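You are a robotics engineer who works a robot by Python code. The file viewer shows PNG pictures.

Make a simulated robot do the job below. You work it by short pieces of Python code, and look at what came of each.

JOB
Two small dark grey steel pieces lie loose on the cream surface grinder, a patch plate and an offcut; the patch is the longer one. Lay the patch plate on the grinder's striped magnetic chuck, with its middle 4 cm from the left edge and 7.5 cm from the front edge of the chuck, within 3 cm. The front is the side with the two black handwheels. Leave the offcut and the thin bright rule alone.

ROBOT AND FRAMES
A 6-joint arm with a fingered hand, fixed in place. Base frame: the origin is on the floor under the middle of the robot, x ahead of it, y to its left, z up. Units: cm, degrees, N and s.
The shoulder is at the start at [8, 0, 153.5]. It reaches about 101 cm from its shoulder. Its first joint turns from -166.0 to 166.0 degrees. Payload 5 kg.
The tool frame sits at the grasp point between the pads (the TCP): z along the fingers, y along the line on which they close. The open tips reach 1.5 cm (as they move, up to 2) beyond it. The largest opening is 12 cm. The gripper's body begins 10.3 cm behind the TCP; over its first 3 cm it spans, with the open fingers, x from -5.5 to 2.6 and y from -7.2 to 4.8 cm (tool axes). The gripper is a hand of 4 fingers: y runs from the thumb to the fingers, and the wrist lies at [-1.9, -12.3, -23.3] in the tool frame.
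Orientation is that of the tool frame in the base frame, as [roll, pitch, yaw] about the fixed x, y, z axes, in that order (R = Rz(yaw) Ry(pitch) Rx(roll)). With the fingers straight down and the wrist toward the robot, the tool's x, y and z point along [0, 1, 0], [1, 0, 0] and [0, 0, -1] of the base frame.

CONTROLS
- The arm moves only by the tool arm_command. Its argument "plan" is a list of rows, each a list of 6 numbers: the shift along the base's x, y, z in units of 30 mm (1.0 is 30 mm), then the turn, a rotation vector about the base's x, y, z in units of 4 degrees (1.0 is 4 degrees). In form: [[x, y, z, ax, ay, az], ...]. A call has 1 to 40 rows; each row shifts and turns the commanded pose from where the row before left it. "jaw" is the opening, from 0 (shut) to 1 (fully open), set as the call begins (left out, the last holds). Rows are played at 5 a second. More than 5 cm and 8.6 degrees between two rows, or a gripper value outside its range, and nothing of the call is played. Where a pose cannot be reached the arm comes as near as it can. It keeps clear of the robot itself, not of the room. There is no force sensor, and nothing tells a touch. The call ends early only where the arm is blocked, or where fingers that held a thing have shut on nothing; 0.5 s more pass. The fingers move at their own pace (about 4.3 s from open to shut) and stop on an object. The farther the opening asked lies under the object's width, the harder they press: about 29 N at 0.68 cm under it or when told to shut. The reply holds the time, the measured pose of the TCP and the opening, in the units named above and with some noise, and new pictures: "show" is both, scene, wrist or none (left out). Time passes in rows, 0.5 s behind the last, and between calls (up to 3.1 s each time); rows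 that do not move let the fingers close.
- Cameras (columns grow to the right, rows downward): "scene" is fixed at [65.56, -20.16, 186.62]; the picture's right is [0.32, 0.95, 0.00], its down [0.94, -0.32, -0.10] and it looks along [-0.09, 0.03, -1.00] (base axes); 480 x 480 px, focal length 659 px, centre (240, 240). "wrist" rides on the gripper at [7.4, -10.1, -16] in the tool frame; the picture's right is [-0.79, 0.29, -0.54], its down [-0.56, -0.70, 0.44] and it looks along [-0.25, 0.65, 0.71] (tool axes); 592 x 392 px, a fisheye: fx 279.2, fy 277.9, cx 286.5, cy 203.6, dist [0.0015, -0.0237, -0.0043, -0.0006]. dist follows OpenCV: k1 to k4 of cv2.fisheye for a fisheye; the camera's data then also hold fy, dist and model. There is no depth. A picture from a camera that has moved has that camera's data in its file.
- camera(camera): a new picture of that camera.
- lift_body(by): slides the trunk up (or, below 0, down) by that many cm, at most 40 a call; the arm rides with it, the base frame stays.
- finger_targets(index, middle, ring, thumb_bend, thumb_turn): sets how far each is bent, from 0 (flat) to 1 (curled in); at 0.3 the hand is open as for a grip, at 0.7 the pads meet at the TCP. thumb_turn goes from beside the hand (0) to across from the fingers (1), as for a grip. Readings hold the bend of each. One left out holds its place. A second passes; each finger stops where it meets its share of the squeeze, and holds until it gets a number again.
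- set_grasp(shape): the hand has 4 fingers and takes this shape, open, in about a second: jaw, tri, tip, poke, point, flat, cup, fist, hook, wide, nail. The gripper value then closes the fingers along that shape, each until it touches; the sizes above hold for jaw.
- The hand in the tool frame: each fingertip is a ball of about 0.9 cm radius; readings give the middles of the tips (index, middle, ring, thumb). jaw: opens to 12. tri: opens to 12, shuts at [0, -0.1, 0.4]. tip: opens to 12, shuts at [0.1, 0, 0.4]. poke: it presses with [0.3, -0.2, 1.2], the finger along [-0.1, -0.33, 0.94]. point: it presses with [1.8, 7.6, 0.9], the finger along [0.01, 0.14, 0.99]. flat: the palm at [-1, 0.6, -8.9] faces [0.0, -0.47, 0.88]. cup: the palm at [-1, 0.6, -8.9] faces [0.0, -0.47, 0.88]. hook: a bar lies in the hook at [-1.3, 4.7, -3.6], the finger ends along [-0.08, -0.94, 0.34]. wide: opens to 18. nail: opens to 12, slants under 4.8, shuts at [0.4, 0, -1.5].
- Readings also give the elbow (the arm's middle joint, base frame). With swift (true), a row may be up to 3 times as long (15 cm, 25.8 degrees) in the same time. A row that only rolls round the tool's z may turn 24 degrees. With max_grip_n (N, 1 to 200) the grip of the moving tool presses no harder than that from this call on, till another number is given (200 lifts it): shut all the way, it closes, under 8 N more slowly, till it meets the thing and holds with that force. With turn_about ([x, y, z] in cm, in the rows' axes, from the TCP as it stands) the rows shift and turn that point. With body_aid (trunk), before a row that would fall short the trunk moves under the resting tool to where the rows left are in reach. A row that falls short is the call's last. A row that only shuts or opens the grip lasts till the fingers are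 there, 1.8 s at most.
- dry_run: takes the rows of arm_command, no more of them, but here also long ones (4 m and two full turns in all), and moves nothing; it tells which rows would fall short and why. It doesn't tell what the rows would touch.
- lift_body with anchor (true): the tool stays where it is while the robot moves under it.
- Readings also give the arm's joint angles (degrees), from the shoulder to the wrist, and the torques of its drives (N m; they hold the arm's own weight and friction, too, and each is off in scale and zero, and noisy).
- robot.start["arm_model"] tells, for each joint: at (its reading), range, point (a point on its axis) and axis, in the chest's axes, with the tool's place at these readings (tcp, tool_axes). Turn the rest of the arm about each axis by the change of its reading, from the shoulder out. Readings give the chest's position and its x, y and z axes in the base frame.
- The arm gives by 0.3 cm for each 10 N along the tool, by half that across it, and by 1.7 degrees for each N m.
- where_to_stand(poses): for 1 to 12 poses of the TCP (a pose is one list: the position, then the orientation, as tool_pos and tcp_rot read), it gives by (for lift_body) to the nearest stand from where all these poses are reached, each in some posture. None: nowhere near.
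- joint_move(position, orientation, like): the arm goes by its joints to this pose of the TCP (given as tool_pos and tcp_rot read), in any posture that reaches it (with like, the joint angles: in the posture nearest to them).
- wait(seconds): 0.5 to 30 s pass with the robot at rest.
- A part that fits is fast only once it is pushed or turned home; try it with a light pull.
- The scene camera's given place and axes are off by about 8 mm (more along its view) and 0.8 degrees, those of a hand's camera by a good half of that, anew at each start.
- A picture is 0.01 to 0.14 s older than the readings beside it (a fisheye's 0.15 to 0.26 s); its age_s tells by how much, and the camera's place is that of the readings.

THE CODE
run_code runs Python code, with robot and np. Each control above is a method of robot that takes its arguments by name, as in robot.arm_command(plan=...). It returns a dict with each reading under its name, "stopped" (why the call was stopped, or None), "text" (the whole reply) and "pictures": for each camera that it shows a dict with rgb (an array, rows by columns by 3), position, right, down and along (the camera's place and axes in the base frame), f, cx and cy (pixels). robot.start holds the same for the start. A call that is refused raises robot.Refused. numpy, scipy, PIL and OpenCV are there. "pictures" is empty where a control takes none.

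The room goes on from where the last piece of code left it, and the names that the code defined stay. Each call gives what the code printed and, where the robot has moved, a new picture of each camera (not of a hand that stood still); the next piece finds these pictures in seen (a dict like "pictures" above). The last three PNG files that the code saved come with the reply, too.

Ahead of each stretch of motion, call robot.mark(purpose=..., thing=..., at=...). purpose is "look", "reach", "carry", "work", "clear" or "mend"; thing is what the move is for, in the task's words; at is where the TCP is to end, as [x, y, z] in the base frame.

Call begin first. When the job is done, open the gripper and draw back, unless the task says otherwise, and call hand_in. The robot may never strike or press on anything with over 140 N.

Request:
begin()

```text
The code runs in /workdir/runs/start0.
time_s: 0.0
tool_pos: [59.63, -0.5, 122.89]
tcp_rot: [179.8, 0.0, 89.9]
gripper_width: 11.98
shape: jaw
bend: [0.3, 0.3, 0.3, 0.3, 0.97]
fingertips: [[0.76, 6.75, 0.35], [-1.41, 6.9, 0.5], [-3.56, 6.84, 0.02], [0.02, -6.93, 0.22]]
joint angles: [3.5, 24.0, 0.0, 128.3, 2.4, -115.2, -1.8]
joint torques: [-0.59, 19.13, 0.61, 7.02, 0.14, 1.45, -0.09]
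elbow: [28.04, -1.08, 117.9]
trunk travel left (down, up): [-81.5, 2.5]
chest position: [0.08, 0.04, 153.58]
chest axes: [[1.0, 0.0, -0.0001], [0.0, 1.0, 0.0], [0.0001, 0.0, 1.0]]
at 0 s; pictures: scene, wrist
```

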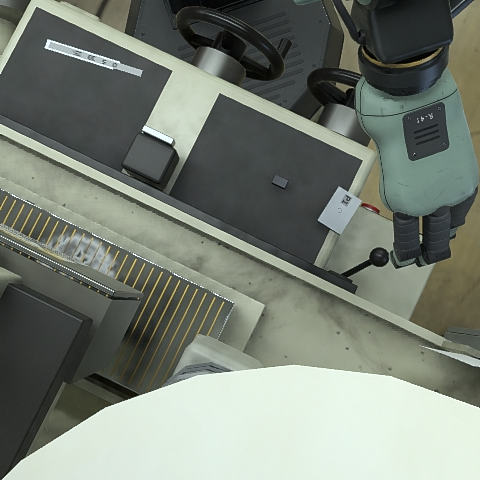

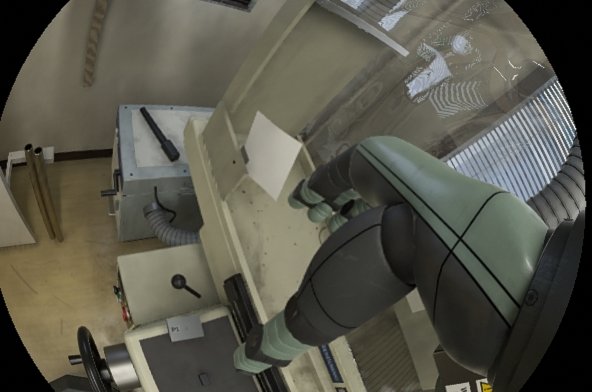

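```python
from PIL import Image
import cv2
s=robot.start
print({k:v for k,v in s.items() if k not in('pictures','text')})
for n,p in s['pictures'].items():
    print(n,{k:v for k,v in p.items() if k!='rgb'})
sc=s['pictures']['scene']; wr=s['pictures']['wrist']
Image.fromarray(sc['rgb']).resize((1440,1440),Image.LANCZOS).save('sc.png')
Image.fromarray(wr['rgb']).resize((1776,1176),Image.LANCZOS).save('wr.png')
```

```text
{'stopped': None, 'time_s': 0.0, 'tool_pos': [59.63, -0.5, 122.89], 'tcp_rot': [179.8, 0.0, 89.9], 'gripper_width': 11.98, 'shape': 'jaw', 'bend': [0.3, 0.3, 0.3, 0.3, 0.97], 'fingertips': [[0.76, 6.75, 0.35], [-1.41, 6.9, 0.5], [-3.56, 6.84, 0.02], [0.02, -6.93, 0.22]], 'joint angles': [3.5, 24.0, 0.0, 128.3, 2.4, -115.2, -1.8], 'joint torques': [-0.59, 19.13, 0.61, 7.02, 0.14, 1.45, -0.09], 'elbow': [28.04, -1.08, 117.9], 'trunk travel left (down, up)': [-81.5, 2.5], 'chest position': [0.08, 0.04, 153.58], 'chest axes': [[1.0, 0.0, -0.0001], [0.0, 1.0, 0.0], [0.0001, 0.0, 1.0]], 'arm_model': {'at': [3.55, 24.03, 0.0, 128.28, 2.38, -115.17, -1.8], 'range': [[-164.0, 164.0], [-66.0, 124.0], [0.0, 0.0], [2.0, 147.0], [-164.0, 164.0], [-115.0, 115.0], [-172.0, 172.0]], 'point': [[7.99, 0.0, 10.51], [7.99, 0.0, 0.01], [12.95, -0.31, -11.15], [28.06, -1.24, -35.6], [36.53, -1.77, -27.77], [47.24, -2.43, -7.3], [51.47, -2.43, -12.88]], 'axis': [[0.0001, 0.0, -1.0], [-0.0619, -0.9981, 0.0], [0.0, 0.0, 0.0], [-0.0619, -0.9981, 0.0], [0.4637, -0.0288, 0.8855], [-0.0251, -0.9995, -0.0193], [0.6044, 0.0002, -0.7967]], 'slides': [False, False, False, False, False, False, False], 'tcp': [59.61, -0.48, -30.56], 'tool_axes': [[0.0001, 1.0, 0.0003], [1.0, -0.0001, 0.0032], [0.0032, 0.0003, -1.0]]}}
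scene {'position': array([ 65.56, -20.16, 186.62]), 'right': array([0.3239, 0.9461, 0.    ]), 'down': array([ 0.9416, -0.3224, -0.0973]), 'along': array([-0.0921,  0.0315, -0.9953]), 'f': 659.4, 'cx': 240.0, 'cy': 240.0, 'age_s': 0.026}
wrist {'position': array([ 49.44,   6.81, 138.99]), 'right': array([ 0.2856, -0.7908,  0.5414]), 'down': array([-0.7005, -0.5578, -0.4451]), 'along': array([ 0.654 , -0.2521, -0.7132]), 'f': 279.2, 'cx': 286.5, 'cy': 203.6, 'fy': 277.9, 'dist': array([ 0.0015, -0.0237, -0.0043, -0.0006]), 'model': 'fisheye', 'age_s': 0.219}
at 0 s; pictures: sc.png, wr.png
```

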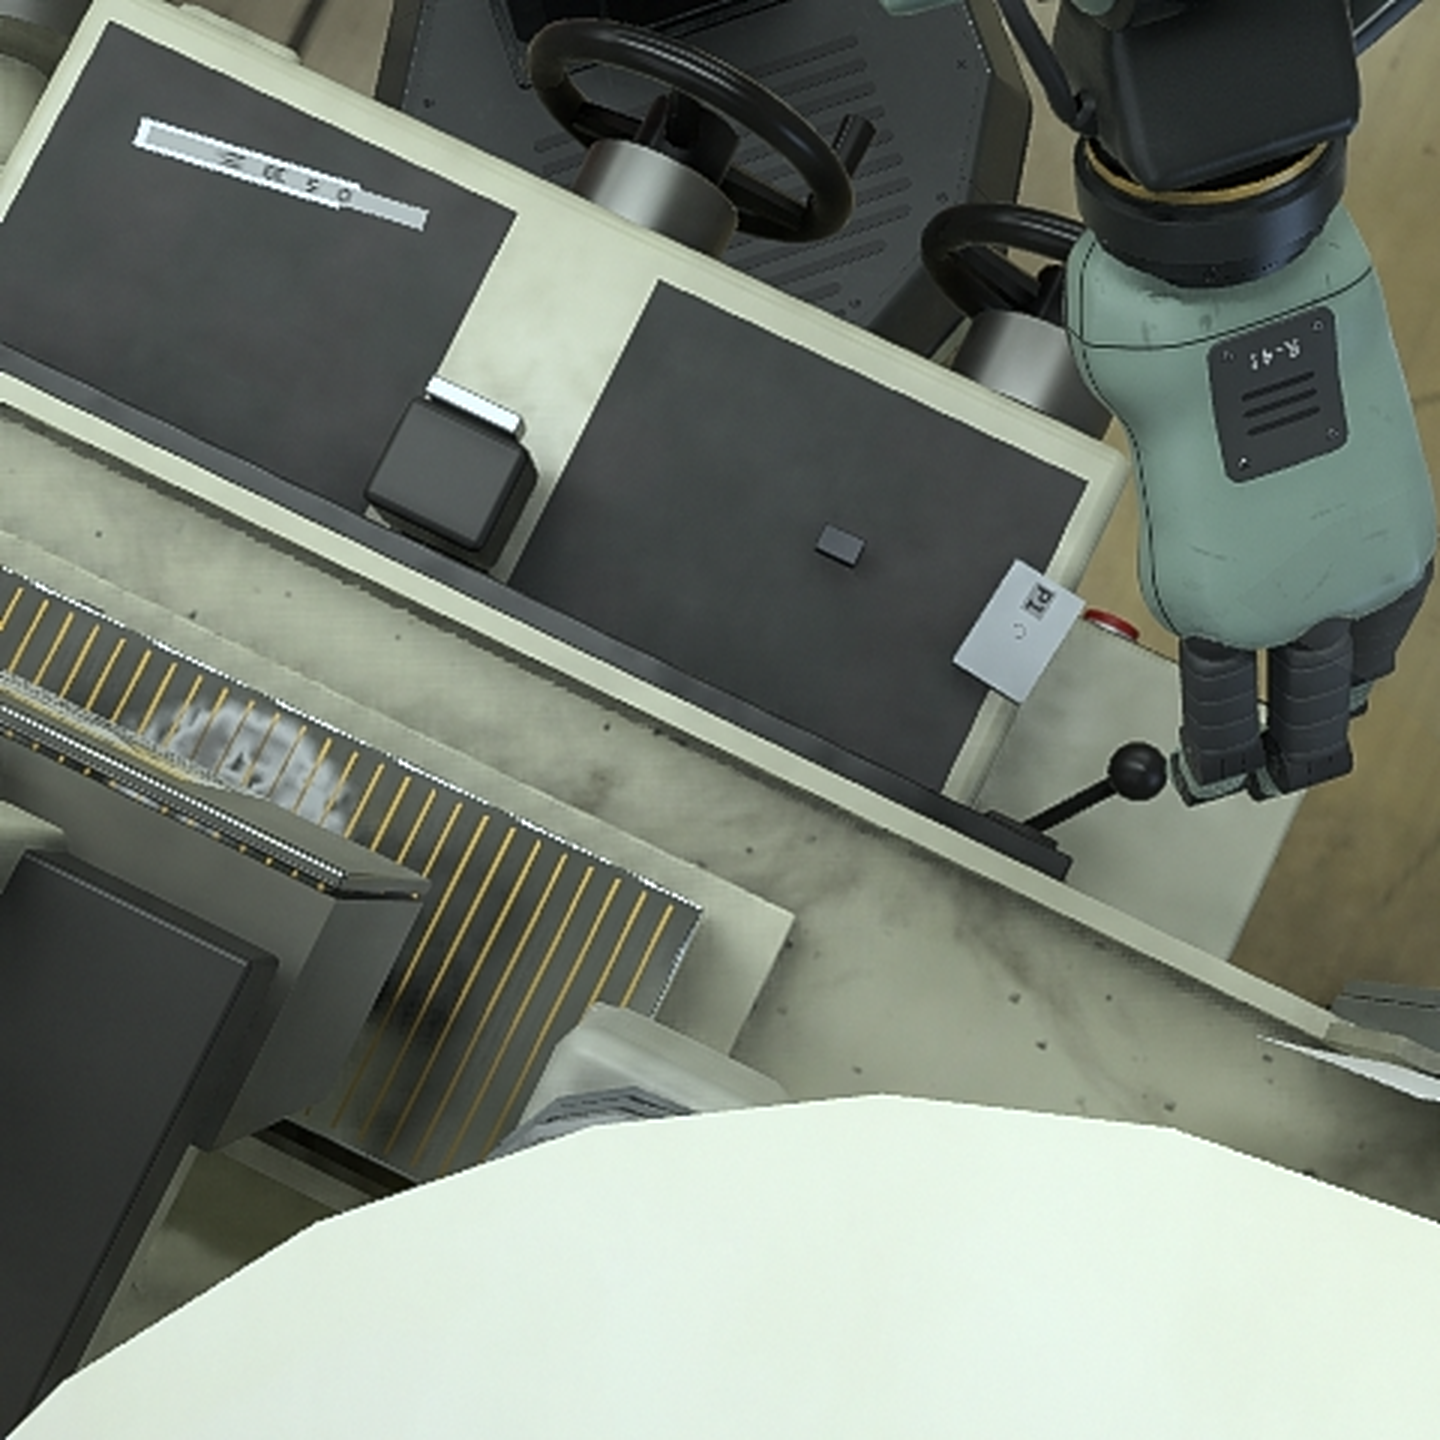

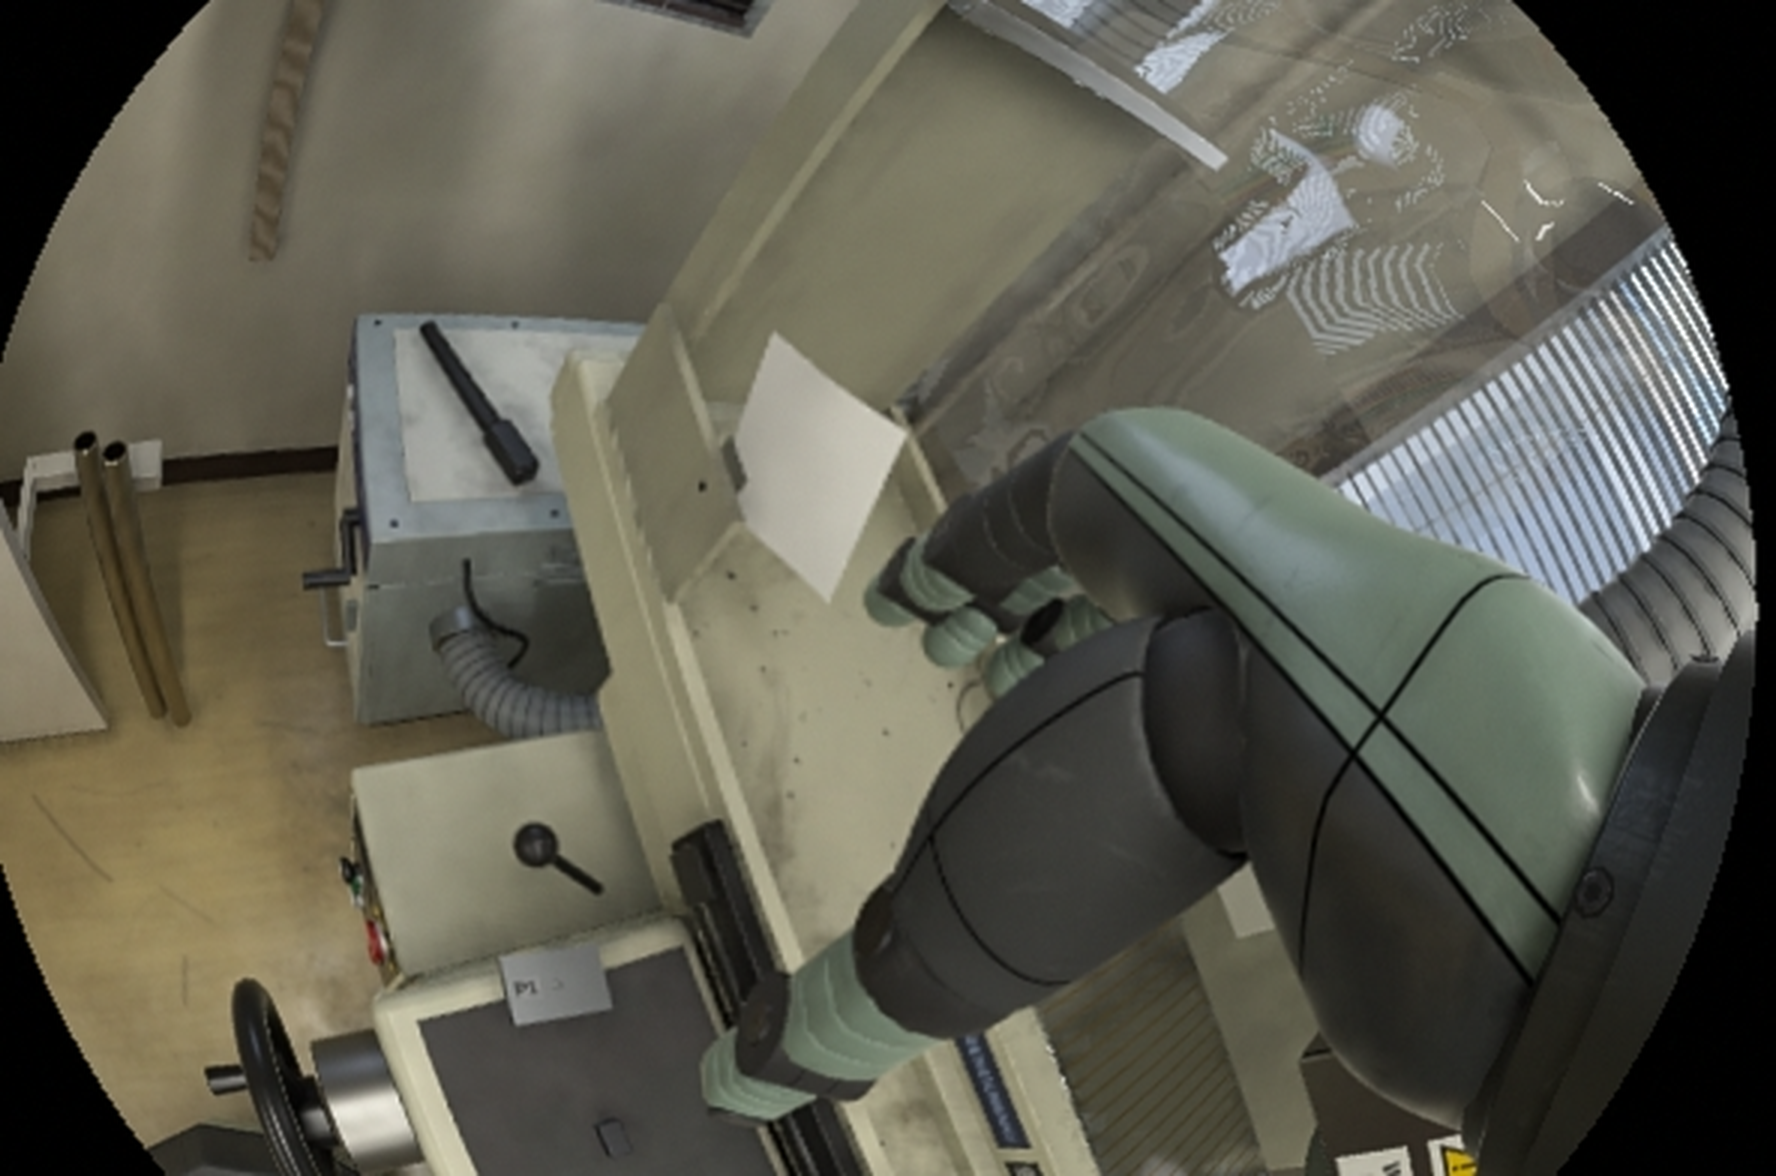

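```python
def avg(cam,n=6):
    ps=[robot.camera(camera=cam)['pictures'][cam] for _ in range(n)]
    p=dict(ps[-1]); p['rgb']=np.mean([q['rgb'].astype(float) for q in ps],0).round().astype(np.uint8)
    for k in('position','right','down','along'): p[k]=np.mean([np.array(q[k]) for q in ps],0)
    return p
def crop(p,x0,y0,x1,y1,k,name,step=10,gain=1.0,marks=None):
    im=p['rgb'][y0:y1,x0:x1]
    im=cv2.resize(im,None,fx=k,fy=k,interpolation=cv2.INTER_CUBIC)
    im=np.clip(im.astype(float)*gain,0,255).astype(np.uint8).copy()
    for x in range((x0//step+1)*step,x1,step):
        X=int((x-x0+0.5)*k); cv2.line(im,(X,0),(X,8),(255,255,0),1); cv2.putText(im,str(x),(X-12,22),0,0.4,(255,255,0),1)
    for y in range((y0//step+1)*step,y1,step):
        Y=int((y-y0+0.5)*k); cv2.line(im,(0,Y),(8,Y),(255,255,0),1); cv2.putText(im,str(y),(10,Y+4),0,0.4,(255,255,0),1)
    if marks is not None:
        for m in marks:
            cv2.circle(im,(int((m[0]-x0+0.5)*k),int((m[1]-y0+0.5)*k)),3,(255,0,0),-1)
    Image.fromarray(im).save(name)
sc0=avg('scene'); wr0=avg('wrist')
crop(sc0,260,140,400,280,8,'a.png')
crop(wr0,110,280,270,392,8,'b.png',gain=1.3)
crop(sc0,90,240,290,420,6,'c.png',gain=1.2)
```

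```text
at 0 s; pictures: a.png, b.png, c.png
```

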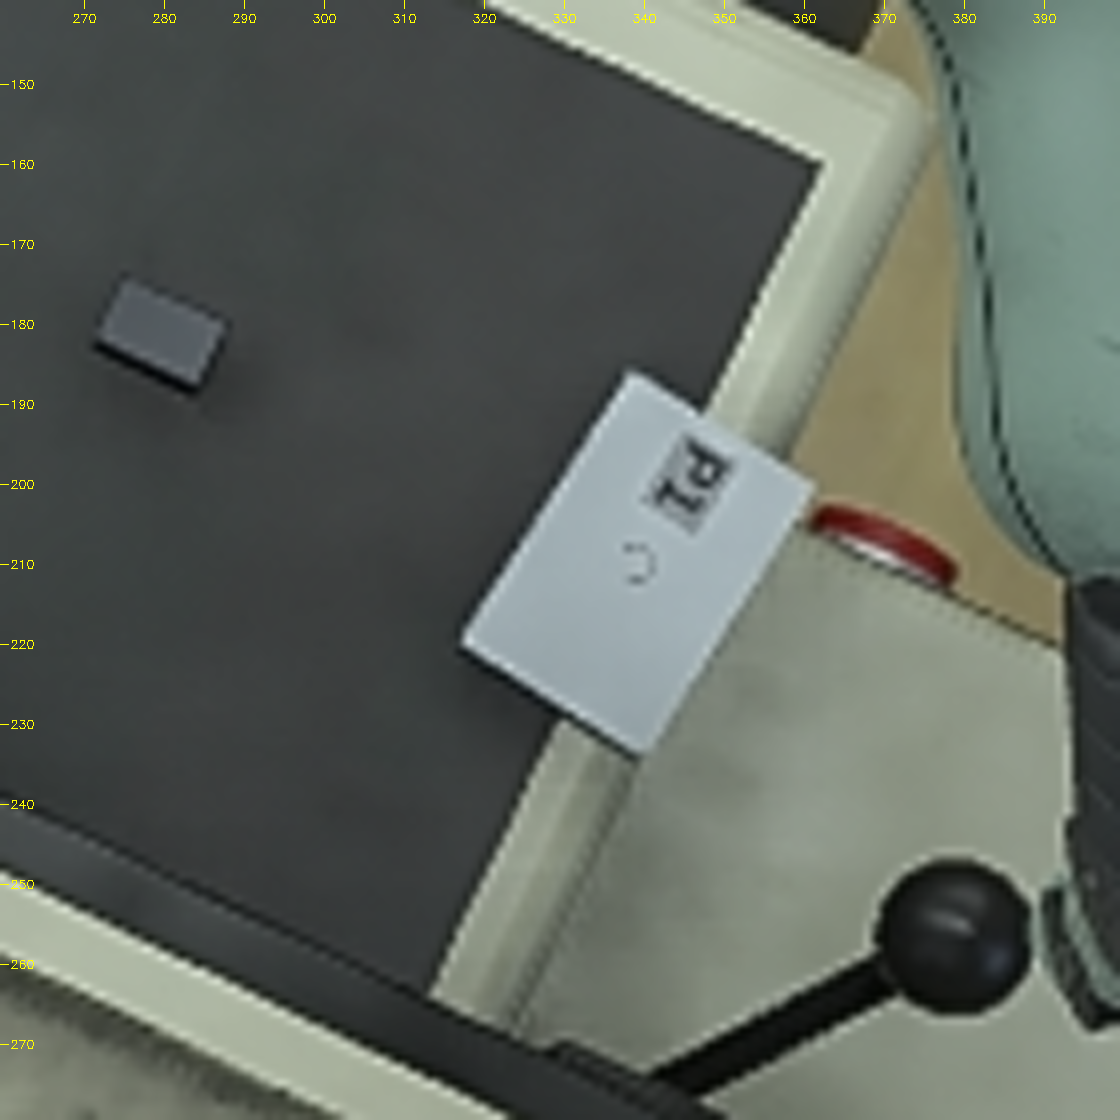

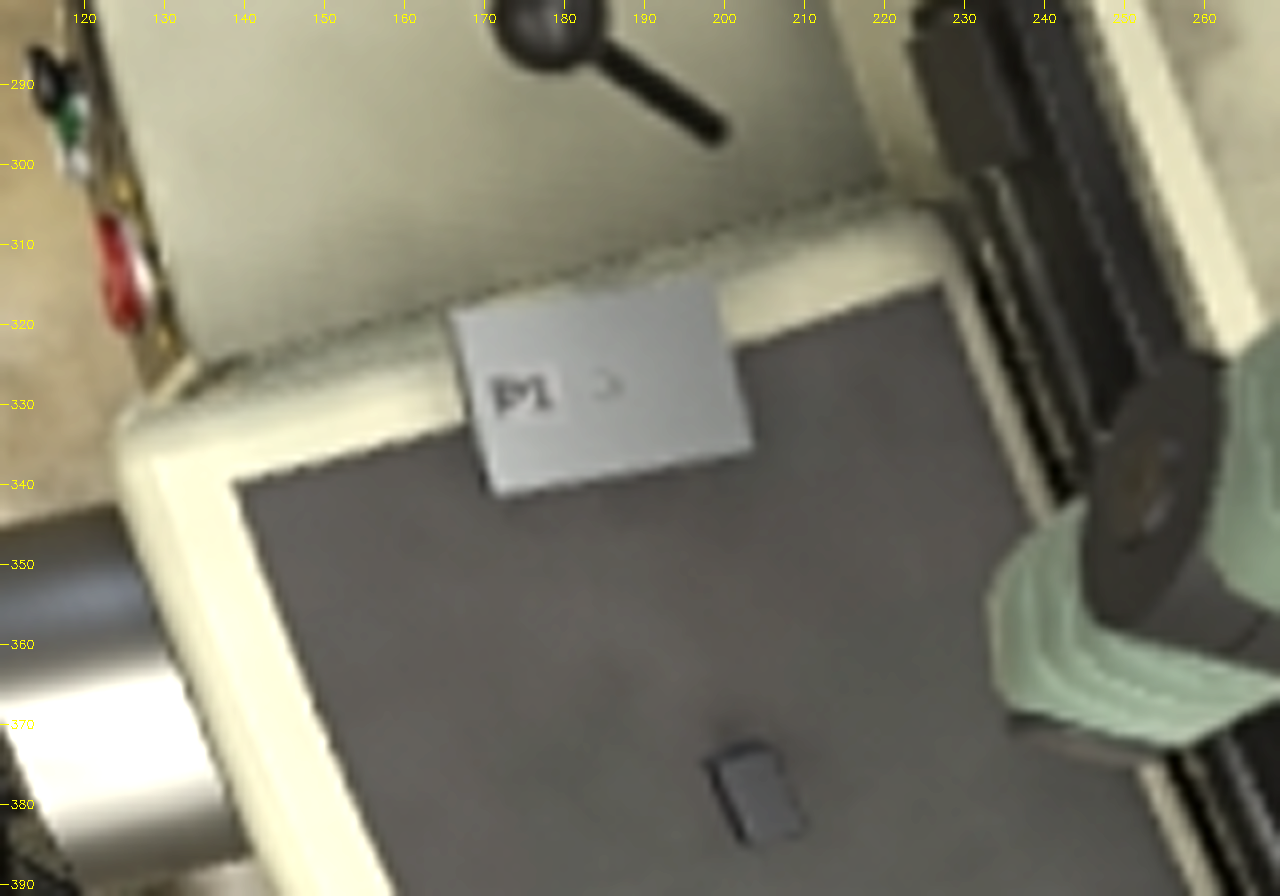

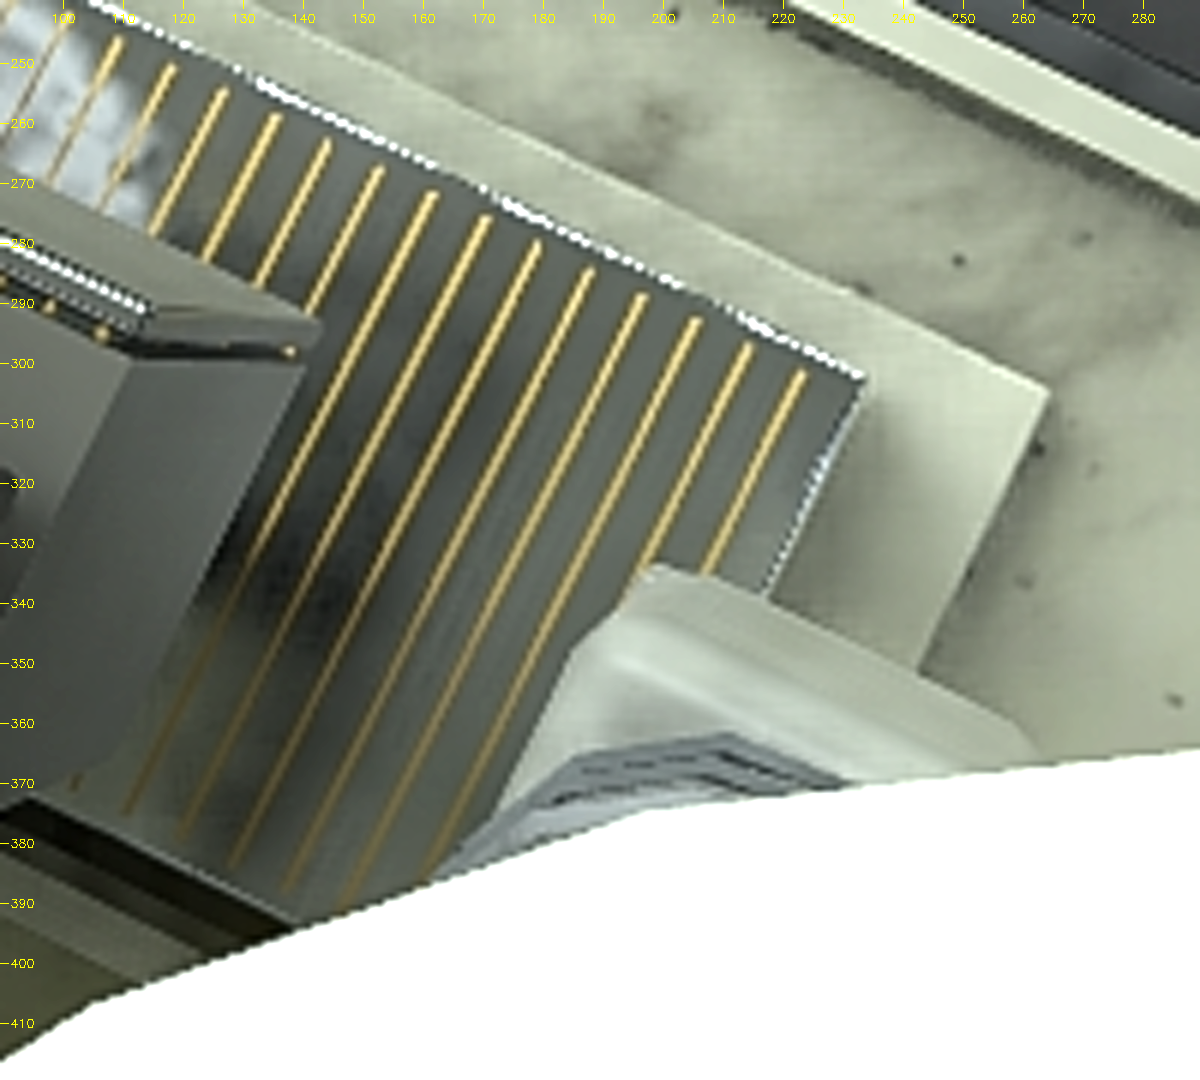

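```python
def ray(p,u,v):
    if p.get('model')=='fisheye':
        K=np.array([[p['f'],0,p['cx']],[0,p['fy'],p['cy']],[0,0,1]])
        xd=(u-p['cx'])/p['f']; yd=(v-p['cy'])/p['fy']; td=np.hypot(xd,yd); k=p['dist']; t=td
        for _ in range(30):
            t=t-(t*(1+k[0]*t**2+k[1]*t**4+k[2]*t**6+k[3]*t**8)-td)/(1+3*k[0]*t**2+5*k[1]*t**4+7*k[2]*t**6+9*k[3]*t**8)
        d=np.array([np.sin(t)*xd/td,np.sin(t)*yd/td,np.cos(t)])
    else:
        d=np.array([(u-p['cx'])/p['f'],(v-p['cy'])/p['f'],1.0])
    d=d[0]*np.array(p['right'])+d[1]*np.array(p['down'])+d[2]*np.array(p['along'])
    return np.array(p['position'],float),d/np.linalg.norm(d)
def proj(p,X):
    d=np.array(X,float)-np.array(p['position']); x,y,z=d@np.array(p['right']),d@np.array(p['down']),d@np.array(p['along'])
    if p.get('model')=='fisheye':
        r=np.hypot(x,y); t=np.arctan2(r,z); k=p['dist']; td=t*(1+k[0]*t**2+k[1]*t**4+k[2]*t**6+k[3]*t**8)
        return np.array([p['cx']+p['f']*td*x/r,p['cy']+p['fy']*td*y/r])
    return np.array([p['cx']+p['f']*x/z,p['cy']+p['f']*y/z])
def tri(obs):
    A=np.zeros((3,3));b=np.zeros(3);rs=[ray(p,*uv) for p,uv in obs]
    for o,d in rs:
        M=np.eye(3)-np.outer(d,d);A+=M;b+=M@o
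    X=np.linalg.solve(A,b)
    return X,[round(float(np.linalg.norm(np.cross(X-o,d))),2) for o,d in rs]
def onz(p,uv,z):
    o,d=ray(p,*uv); return o+d*(z-o[2])/d[2]
def px(x0,y0,k,X,Y): return (x0+X/k-0.5,y0+Y/k-0.5)
np.set_printoptions(precision=2,suppress=True)
A=lambda X,Y:px(260,140,8,X,Y); B=lambda X,Y:px(110,280,8,X,Y)
pts={'p_fr':(A(631,369),B(495,498)),'p_fl':(A(817,486),B(452,312)),'p_bl':(A(644,757),B(711,277)),'p_br':(A(461,641),B(755,447)),
'mat_fl':(A(824,162),B(232,482)),'knob':(A(955,937),B(549,15)),'off':(A(162,330),B(762,792)),'lever0':(A(1,1),B(1,1))}
for n,(a,b) in pts.items():
    print(n,*tri([(sc0,a),(wr0,b)]))
crop(wr0,300,230,520,392,6,'a.png',gain=1.6)
crop(sc0,0,150,240,480,4,'b.png',gain=1.3,step=20)
```

```text
p_fr [53.7  -0.8  90.57] [0.06, 0.06]
p_fl [56.88  1.72 90.52] [0.03, 0.03]
p_bl [60.55 -2.99 90.42] [0.06, 0.06]
p_br [57.47 -5.45 90.55] [0.03, 0.03]
mat_fl [51.11  4.14 89.67] [0.01, 0.01]
knob [65.51  2.43 85.22] [0.05, 0.05]
off [50.23 -8.7  90.38] [0.0, 0.0]
lever0 [ 51.41  -2.84 129.  ] [10.88, 10.88]
at 0 s; pictures: a.png, b.png
```

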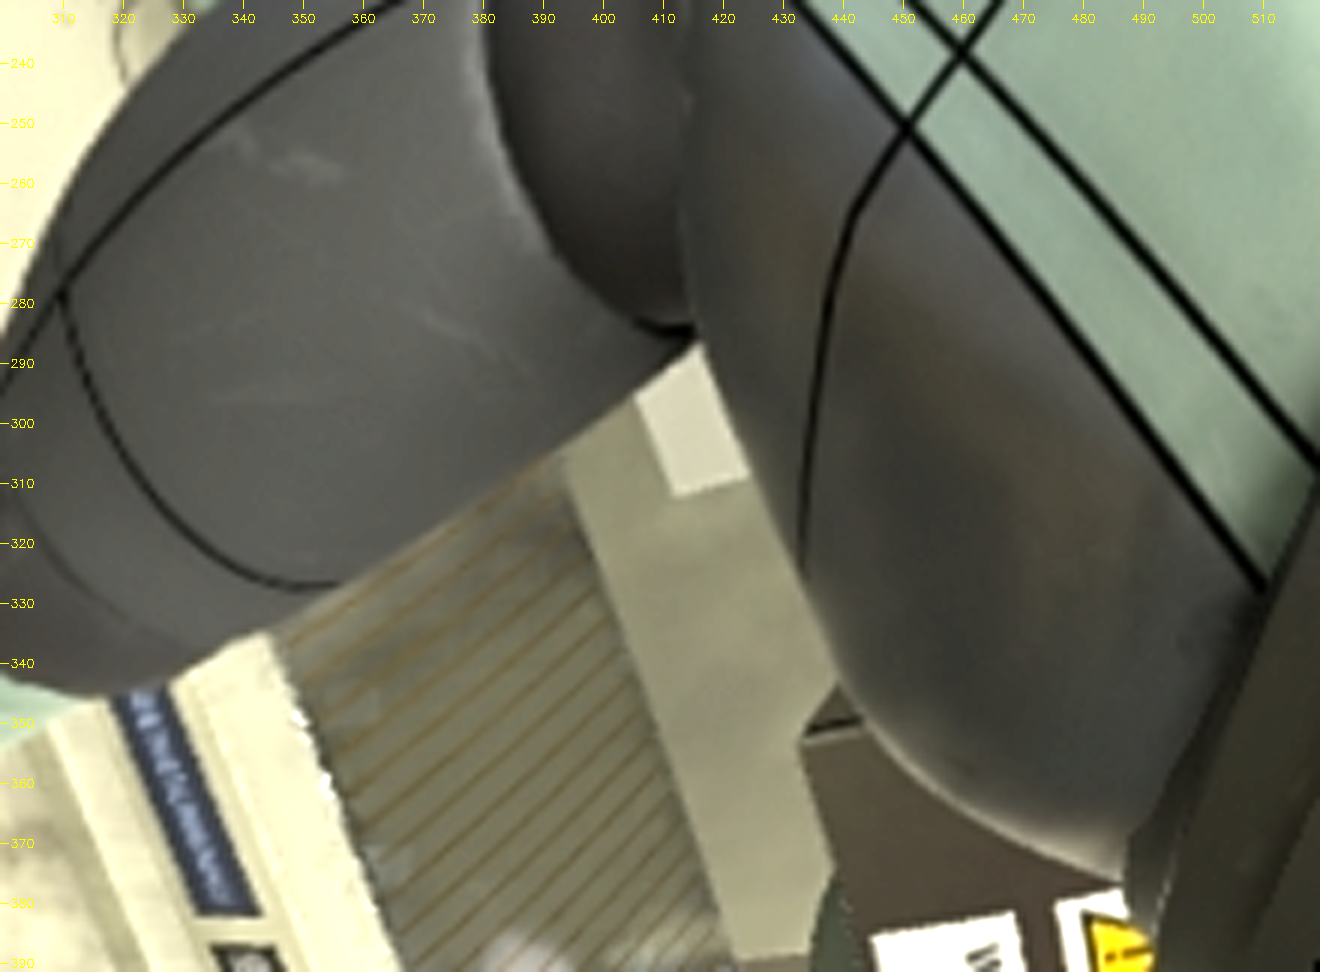

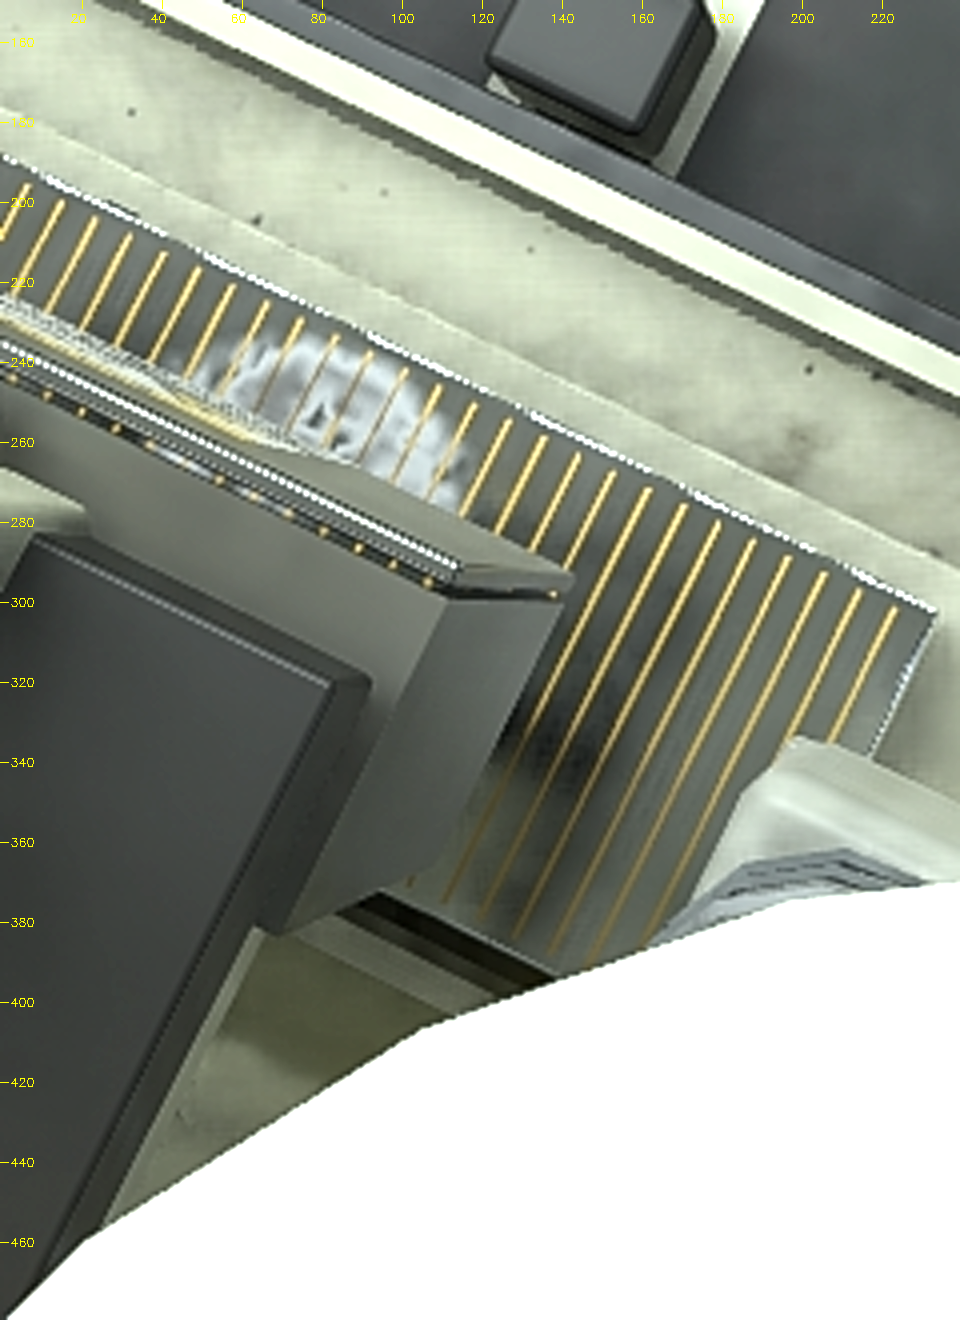

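```python
from scipy.spatial.transform import Rotation as Rot
from scipy.optimize import least_squares
Cs=lambda X,Y:px(0,150,4,X,Y); Cw=lambda X,Y:px(300,230,6,X,Y)
def planeof(p,a,b):
    o,d1=ray(p,*a);_,d2=ray(p,*b);n=np.cross(d1,d2);return o,n/np.linalg.norm(n)
o,n=planeof(sc0,Cs(5,157),Cs(936,609))
for q in [Cw(270,640),Cw(335,800),Cw(402,968)]:
    a,d=ray(wr0,*q); print('front edge',a+d*((o-a)@n)/(d@n))
o,n=planeof(sc0,Cs(380,892),Cs(558,975))
for q in [Cw(565,470),Cw(650,705),Cw(735,955)]:
    a,d=ray(wr0,*q); print('back edge',a+d*((o-a)@n)/(d@n))
for z in (100,103,106): print(z,onz(sc0,Cs(938,610),z))
print('guard',tri([(sc0,Cs(572,580)),(wr0,Cw(803,742))]))
def Rof(rpy): return Rot.from_euler('xyz',rpy,degrees=True)
def rows_to(p0,r0,p1,r1,n=None,vmax=3.0,wmax=7.0,ease=True):
    p0=np.array(p0,float);p1=np.array(p1,float)
    rv=(Rof(r1)*Rof(r0).inv()).as_rotvec(degrees=True); dp=p1-p0
    if n is None: n=int(np.ceil(max(np.linalg.norm(dp)/vmax,np.linalg.norm(rv)/wmax,1)*(1.5 if ease else 1)))
    t=np.linspace(0,1,n+1); s_=3*t**2-2*t**3 if ease else t
    return [list(np.r_[dp*d/3,rv*d/4]) for d in np.diff(s_)]
p0,r0=s['tool_pos'],s['tcp_rot']
pl=rows_to(p0,r0,[57.1,-1.9,106],[180,0,128],n=6,ease=False)+rows_to([57.1,-1.9,106],[180,0,128],[57.1,-1.9,91],[180,0,128],n=4,ease=False)+rows_to([57.1,-1.9,91],[180,0,128],[56,-5,110],[180,0,110],n=5,ease=False)+rows_to([56,-5,110],[180,0,110],[56,-17,110],[180,0,45],n=9,ease=False)+rows_to([56,-17,110],[180,0,45],[68,-29,107],[180,0,45],n=5,ease=False)
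print(robot.dry_run(plan=pl)['text'])
```

```text
front edge [ 63.5  -22.31 106.  ]
front edge [ 59.89 -25.96 106.  ]
front edge [ 55.73 -30.16 105.96]
back edge [ 73.15 -33.44 106.28]
back edge [ 66.79 -40.26 105.92]
back edge [ 58.91 -48.68 105.66]
100 [ 65.  -20.8 100. ]
103 [ 65.02 -20.78 103.  ]
106 [ 65.04 -20.76 106.  ]
guard (array([ 61.18, -29.41, 118.34]), [0.16, 0.16])
every row is in reach
fingertips at the last pose, as now bent (base frame): [[73.4, -33.2, 106.7], [71.9, -34.8, 106.6], [70.4, -36.4, 107.1], [63.1, -24.1, 106.9]]
at 0 s; pictures: scene, wrist
```

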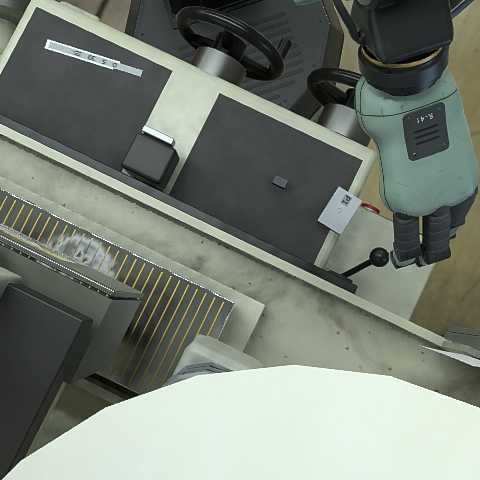

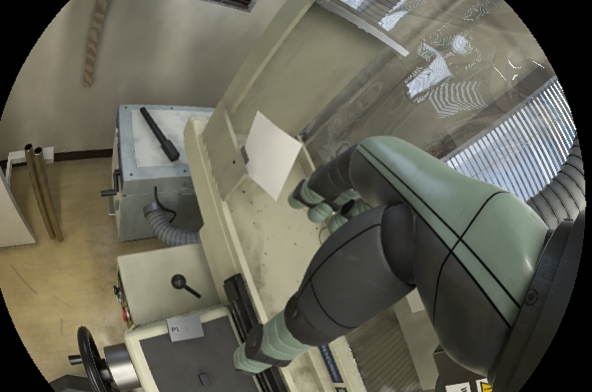

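```python
C0=np.array([65.04,-20.76,106.]); eR=np.array([-0.704,-0.710,0]); eB=np.array([0.710,-0.704,0]); eZ=np.array([0,0,1.])
def ch(X): d=np.array(X)-C0; return np.array([d@eR,d@eB,d[2]])
X,e=tri([(sc0,Cs(795,735)),(wr0,Cw(675,497))]); print('hood',X,e,ch(X))
X,e=tri([(sc0,Cs(572,580)),(wr0,Cw(803,742))]); print('guard',X,e,ch(X))
def onB(p,uv,b):
    o,d=ray(p,*uv); return o+d*(b-(o-C0)@eB)/(d@eB)
for q in [(803,742),(835,870),(812,940),(810,968),(838,683),(860,728)]:
    print(q,ch(onB(wr0,Cw(*q),3.4)))
for q in [(572,580),(460,567),(0,338),(360,465)]:
    print(q,ch(onB(sc0,Cs(*q),3.4)))
crop(wr0,380,270,520,392,9,'a.png',gain=1.8)
crop(sc0,150,320,280,400,10,'b.png',gain=1.0)
crop(wr0,420,60,592,260,6,'c.png',gain=1.5)
```

```text
hood [ 66.88 -25.37 116.45] [0.13, 0.13] [ 1.98  4.55 10.45]
guard [ 61.18 -29.41 118.34] [0.16, 0.16] [ 8.86  3.35 12.34]
(803, 742) [ 9.07  3.4  12.28]
(835, 870) [13.13  3.4  12.06]
(812, 940) [15.38  3.4  10.79]
(810, 968) [16.36  3.4  10.49]
(838, 683) [ 7.62  3.4  13.72]
(860, 728) [ 8.99  3.4  13.92]
(572, 580) [ 8.68  3.4  12.59]
(460, 567) [ 8.77  3.4  27.37]
(0, 338) [19.63  3.4  26.4 ]
(360, 465) [16.2   3.4   7.11]
at 0 s; pictures: a.png, b.png, c.png
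```

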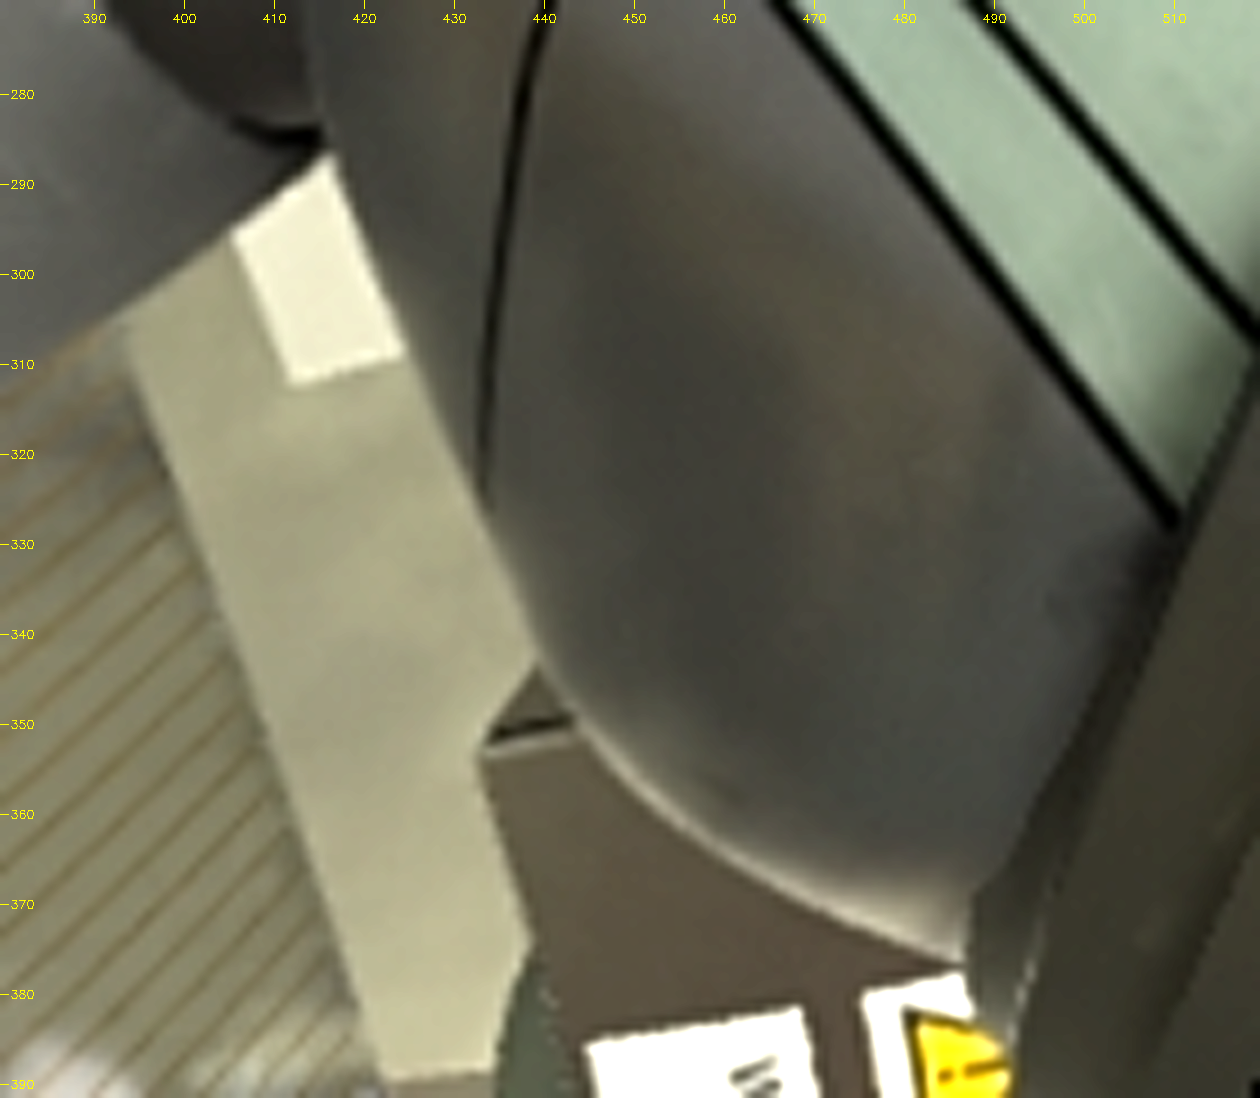

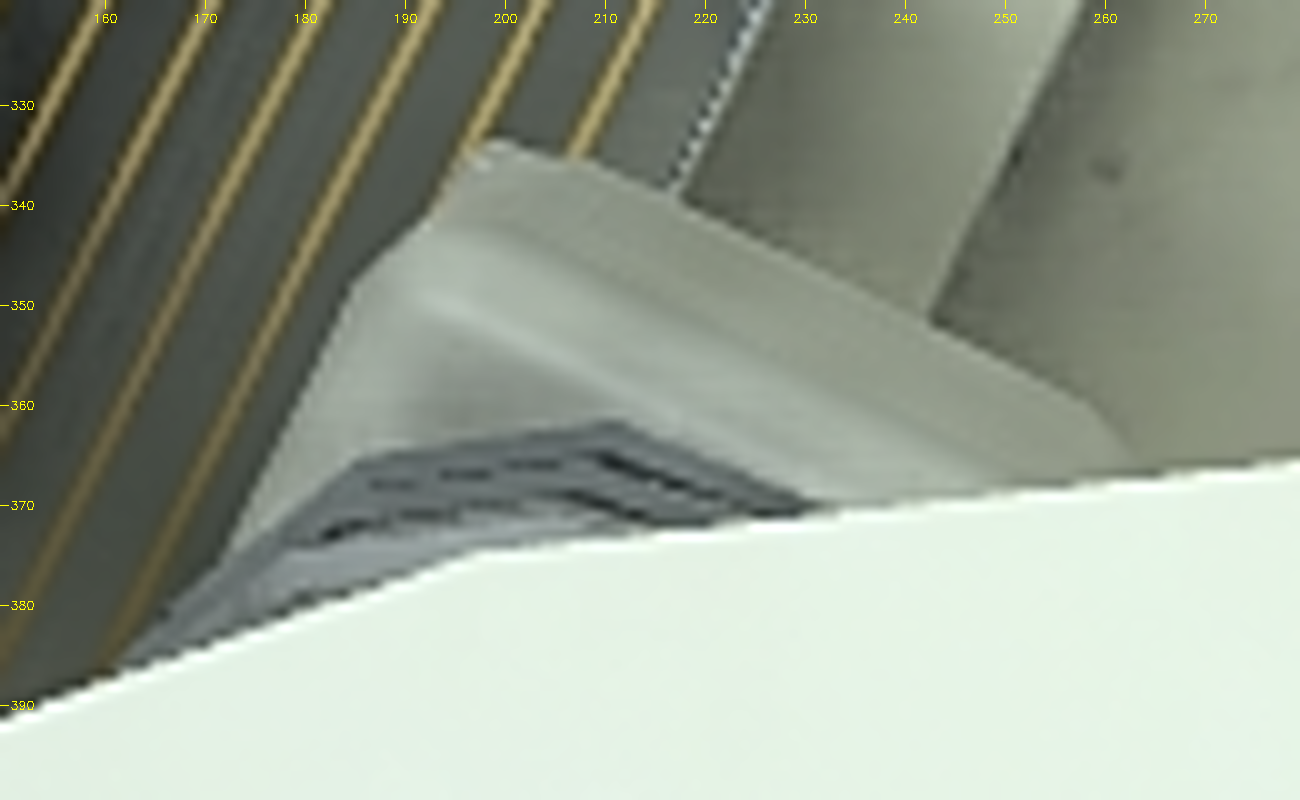

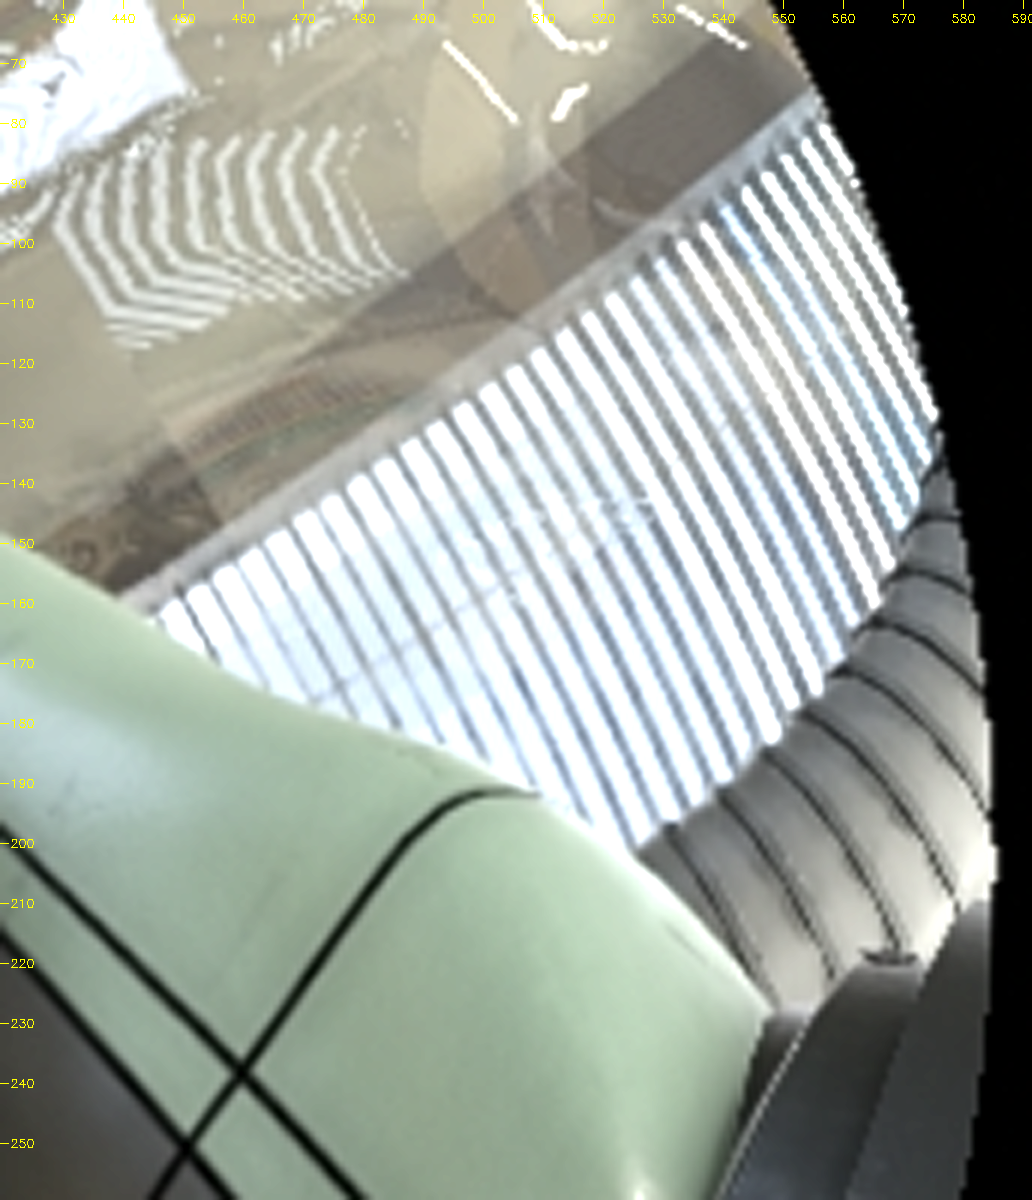

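```python
crop(sc0,160,0,380,150,6,'a.png',gain=1.8)
crop(wr0,50,300,170,392,10,'b.png',gain=1.8)
crop(sc0,100,110,200,210,10,'c.png',gain=1.8)
```

```text
at 0 s; pictures: a.png, b.png, c.png
```

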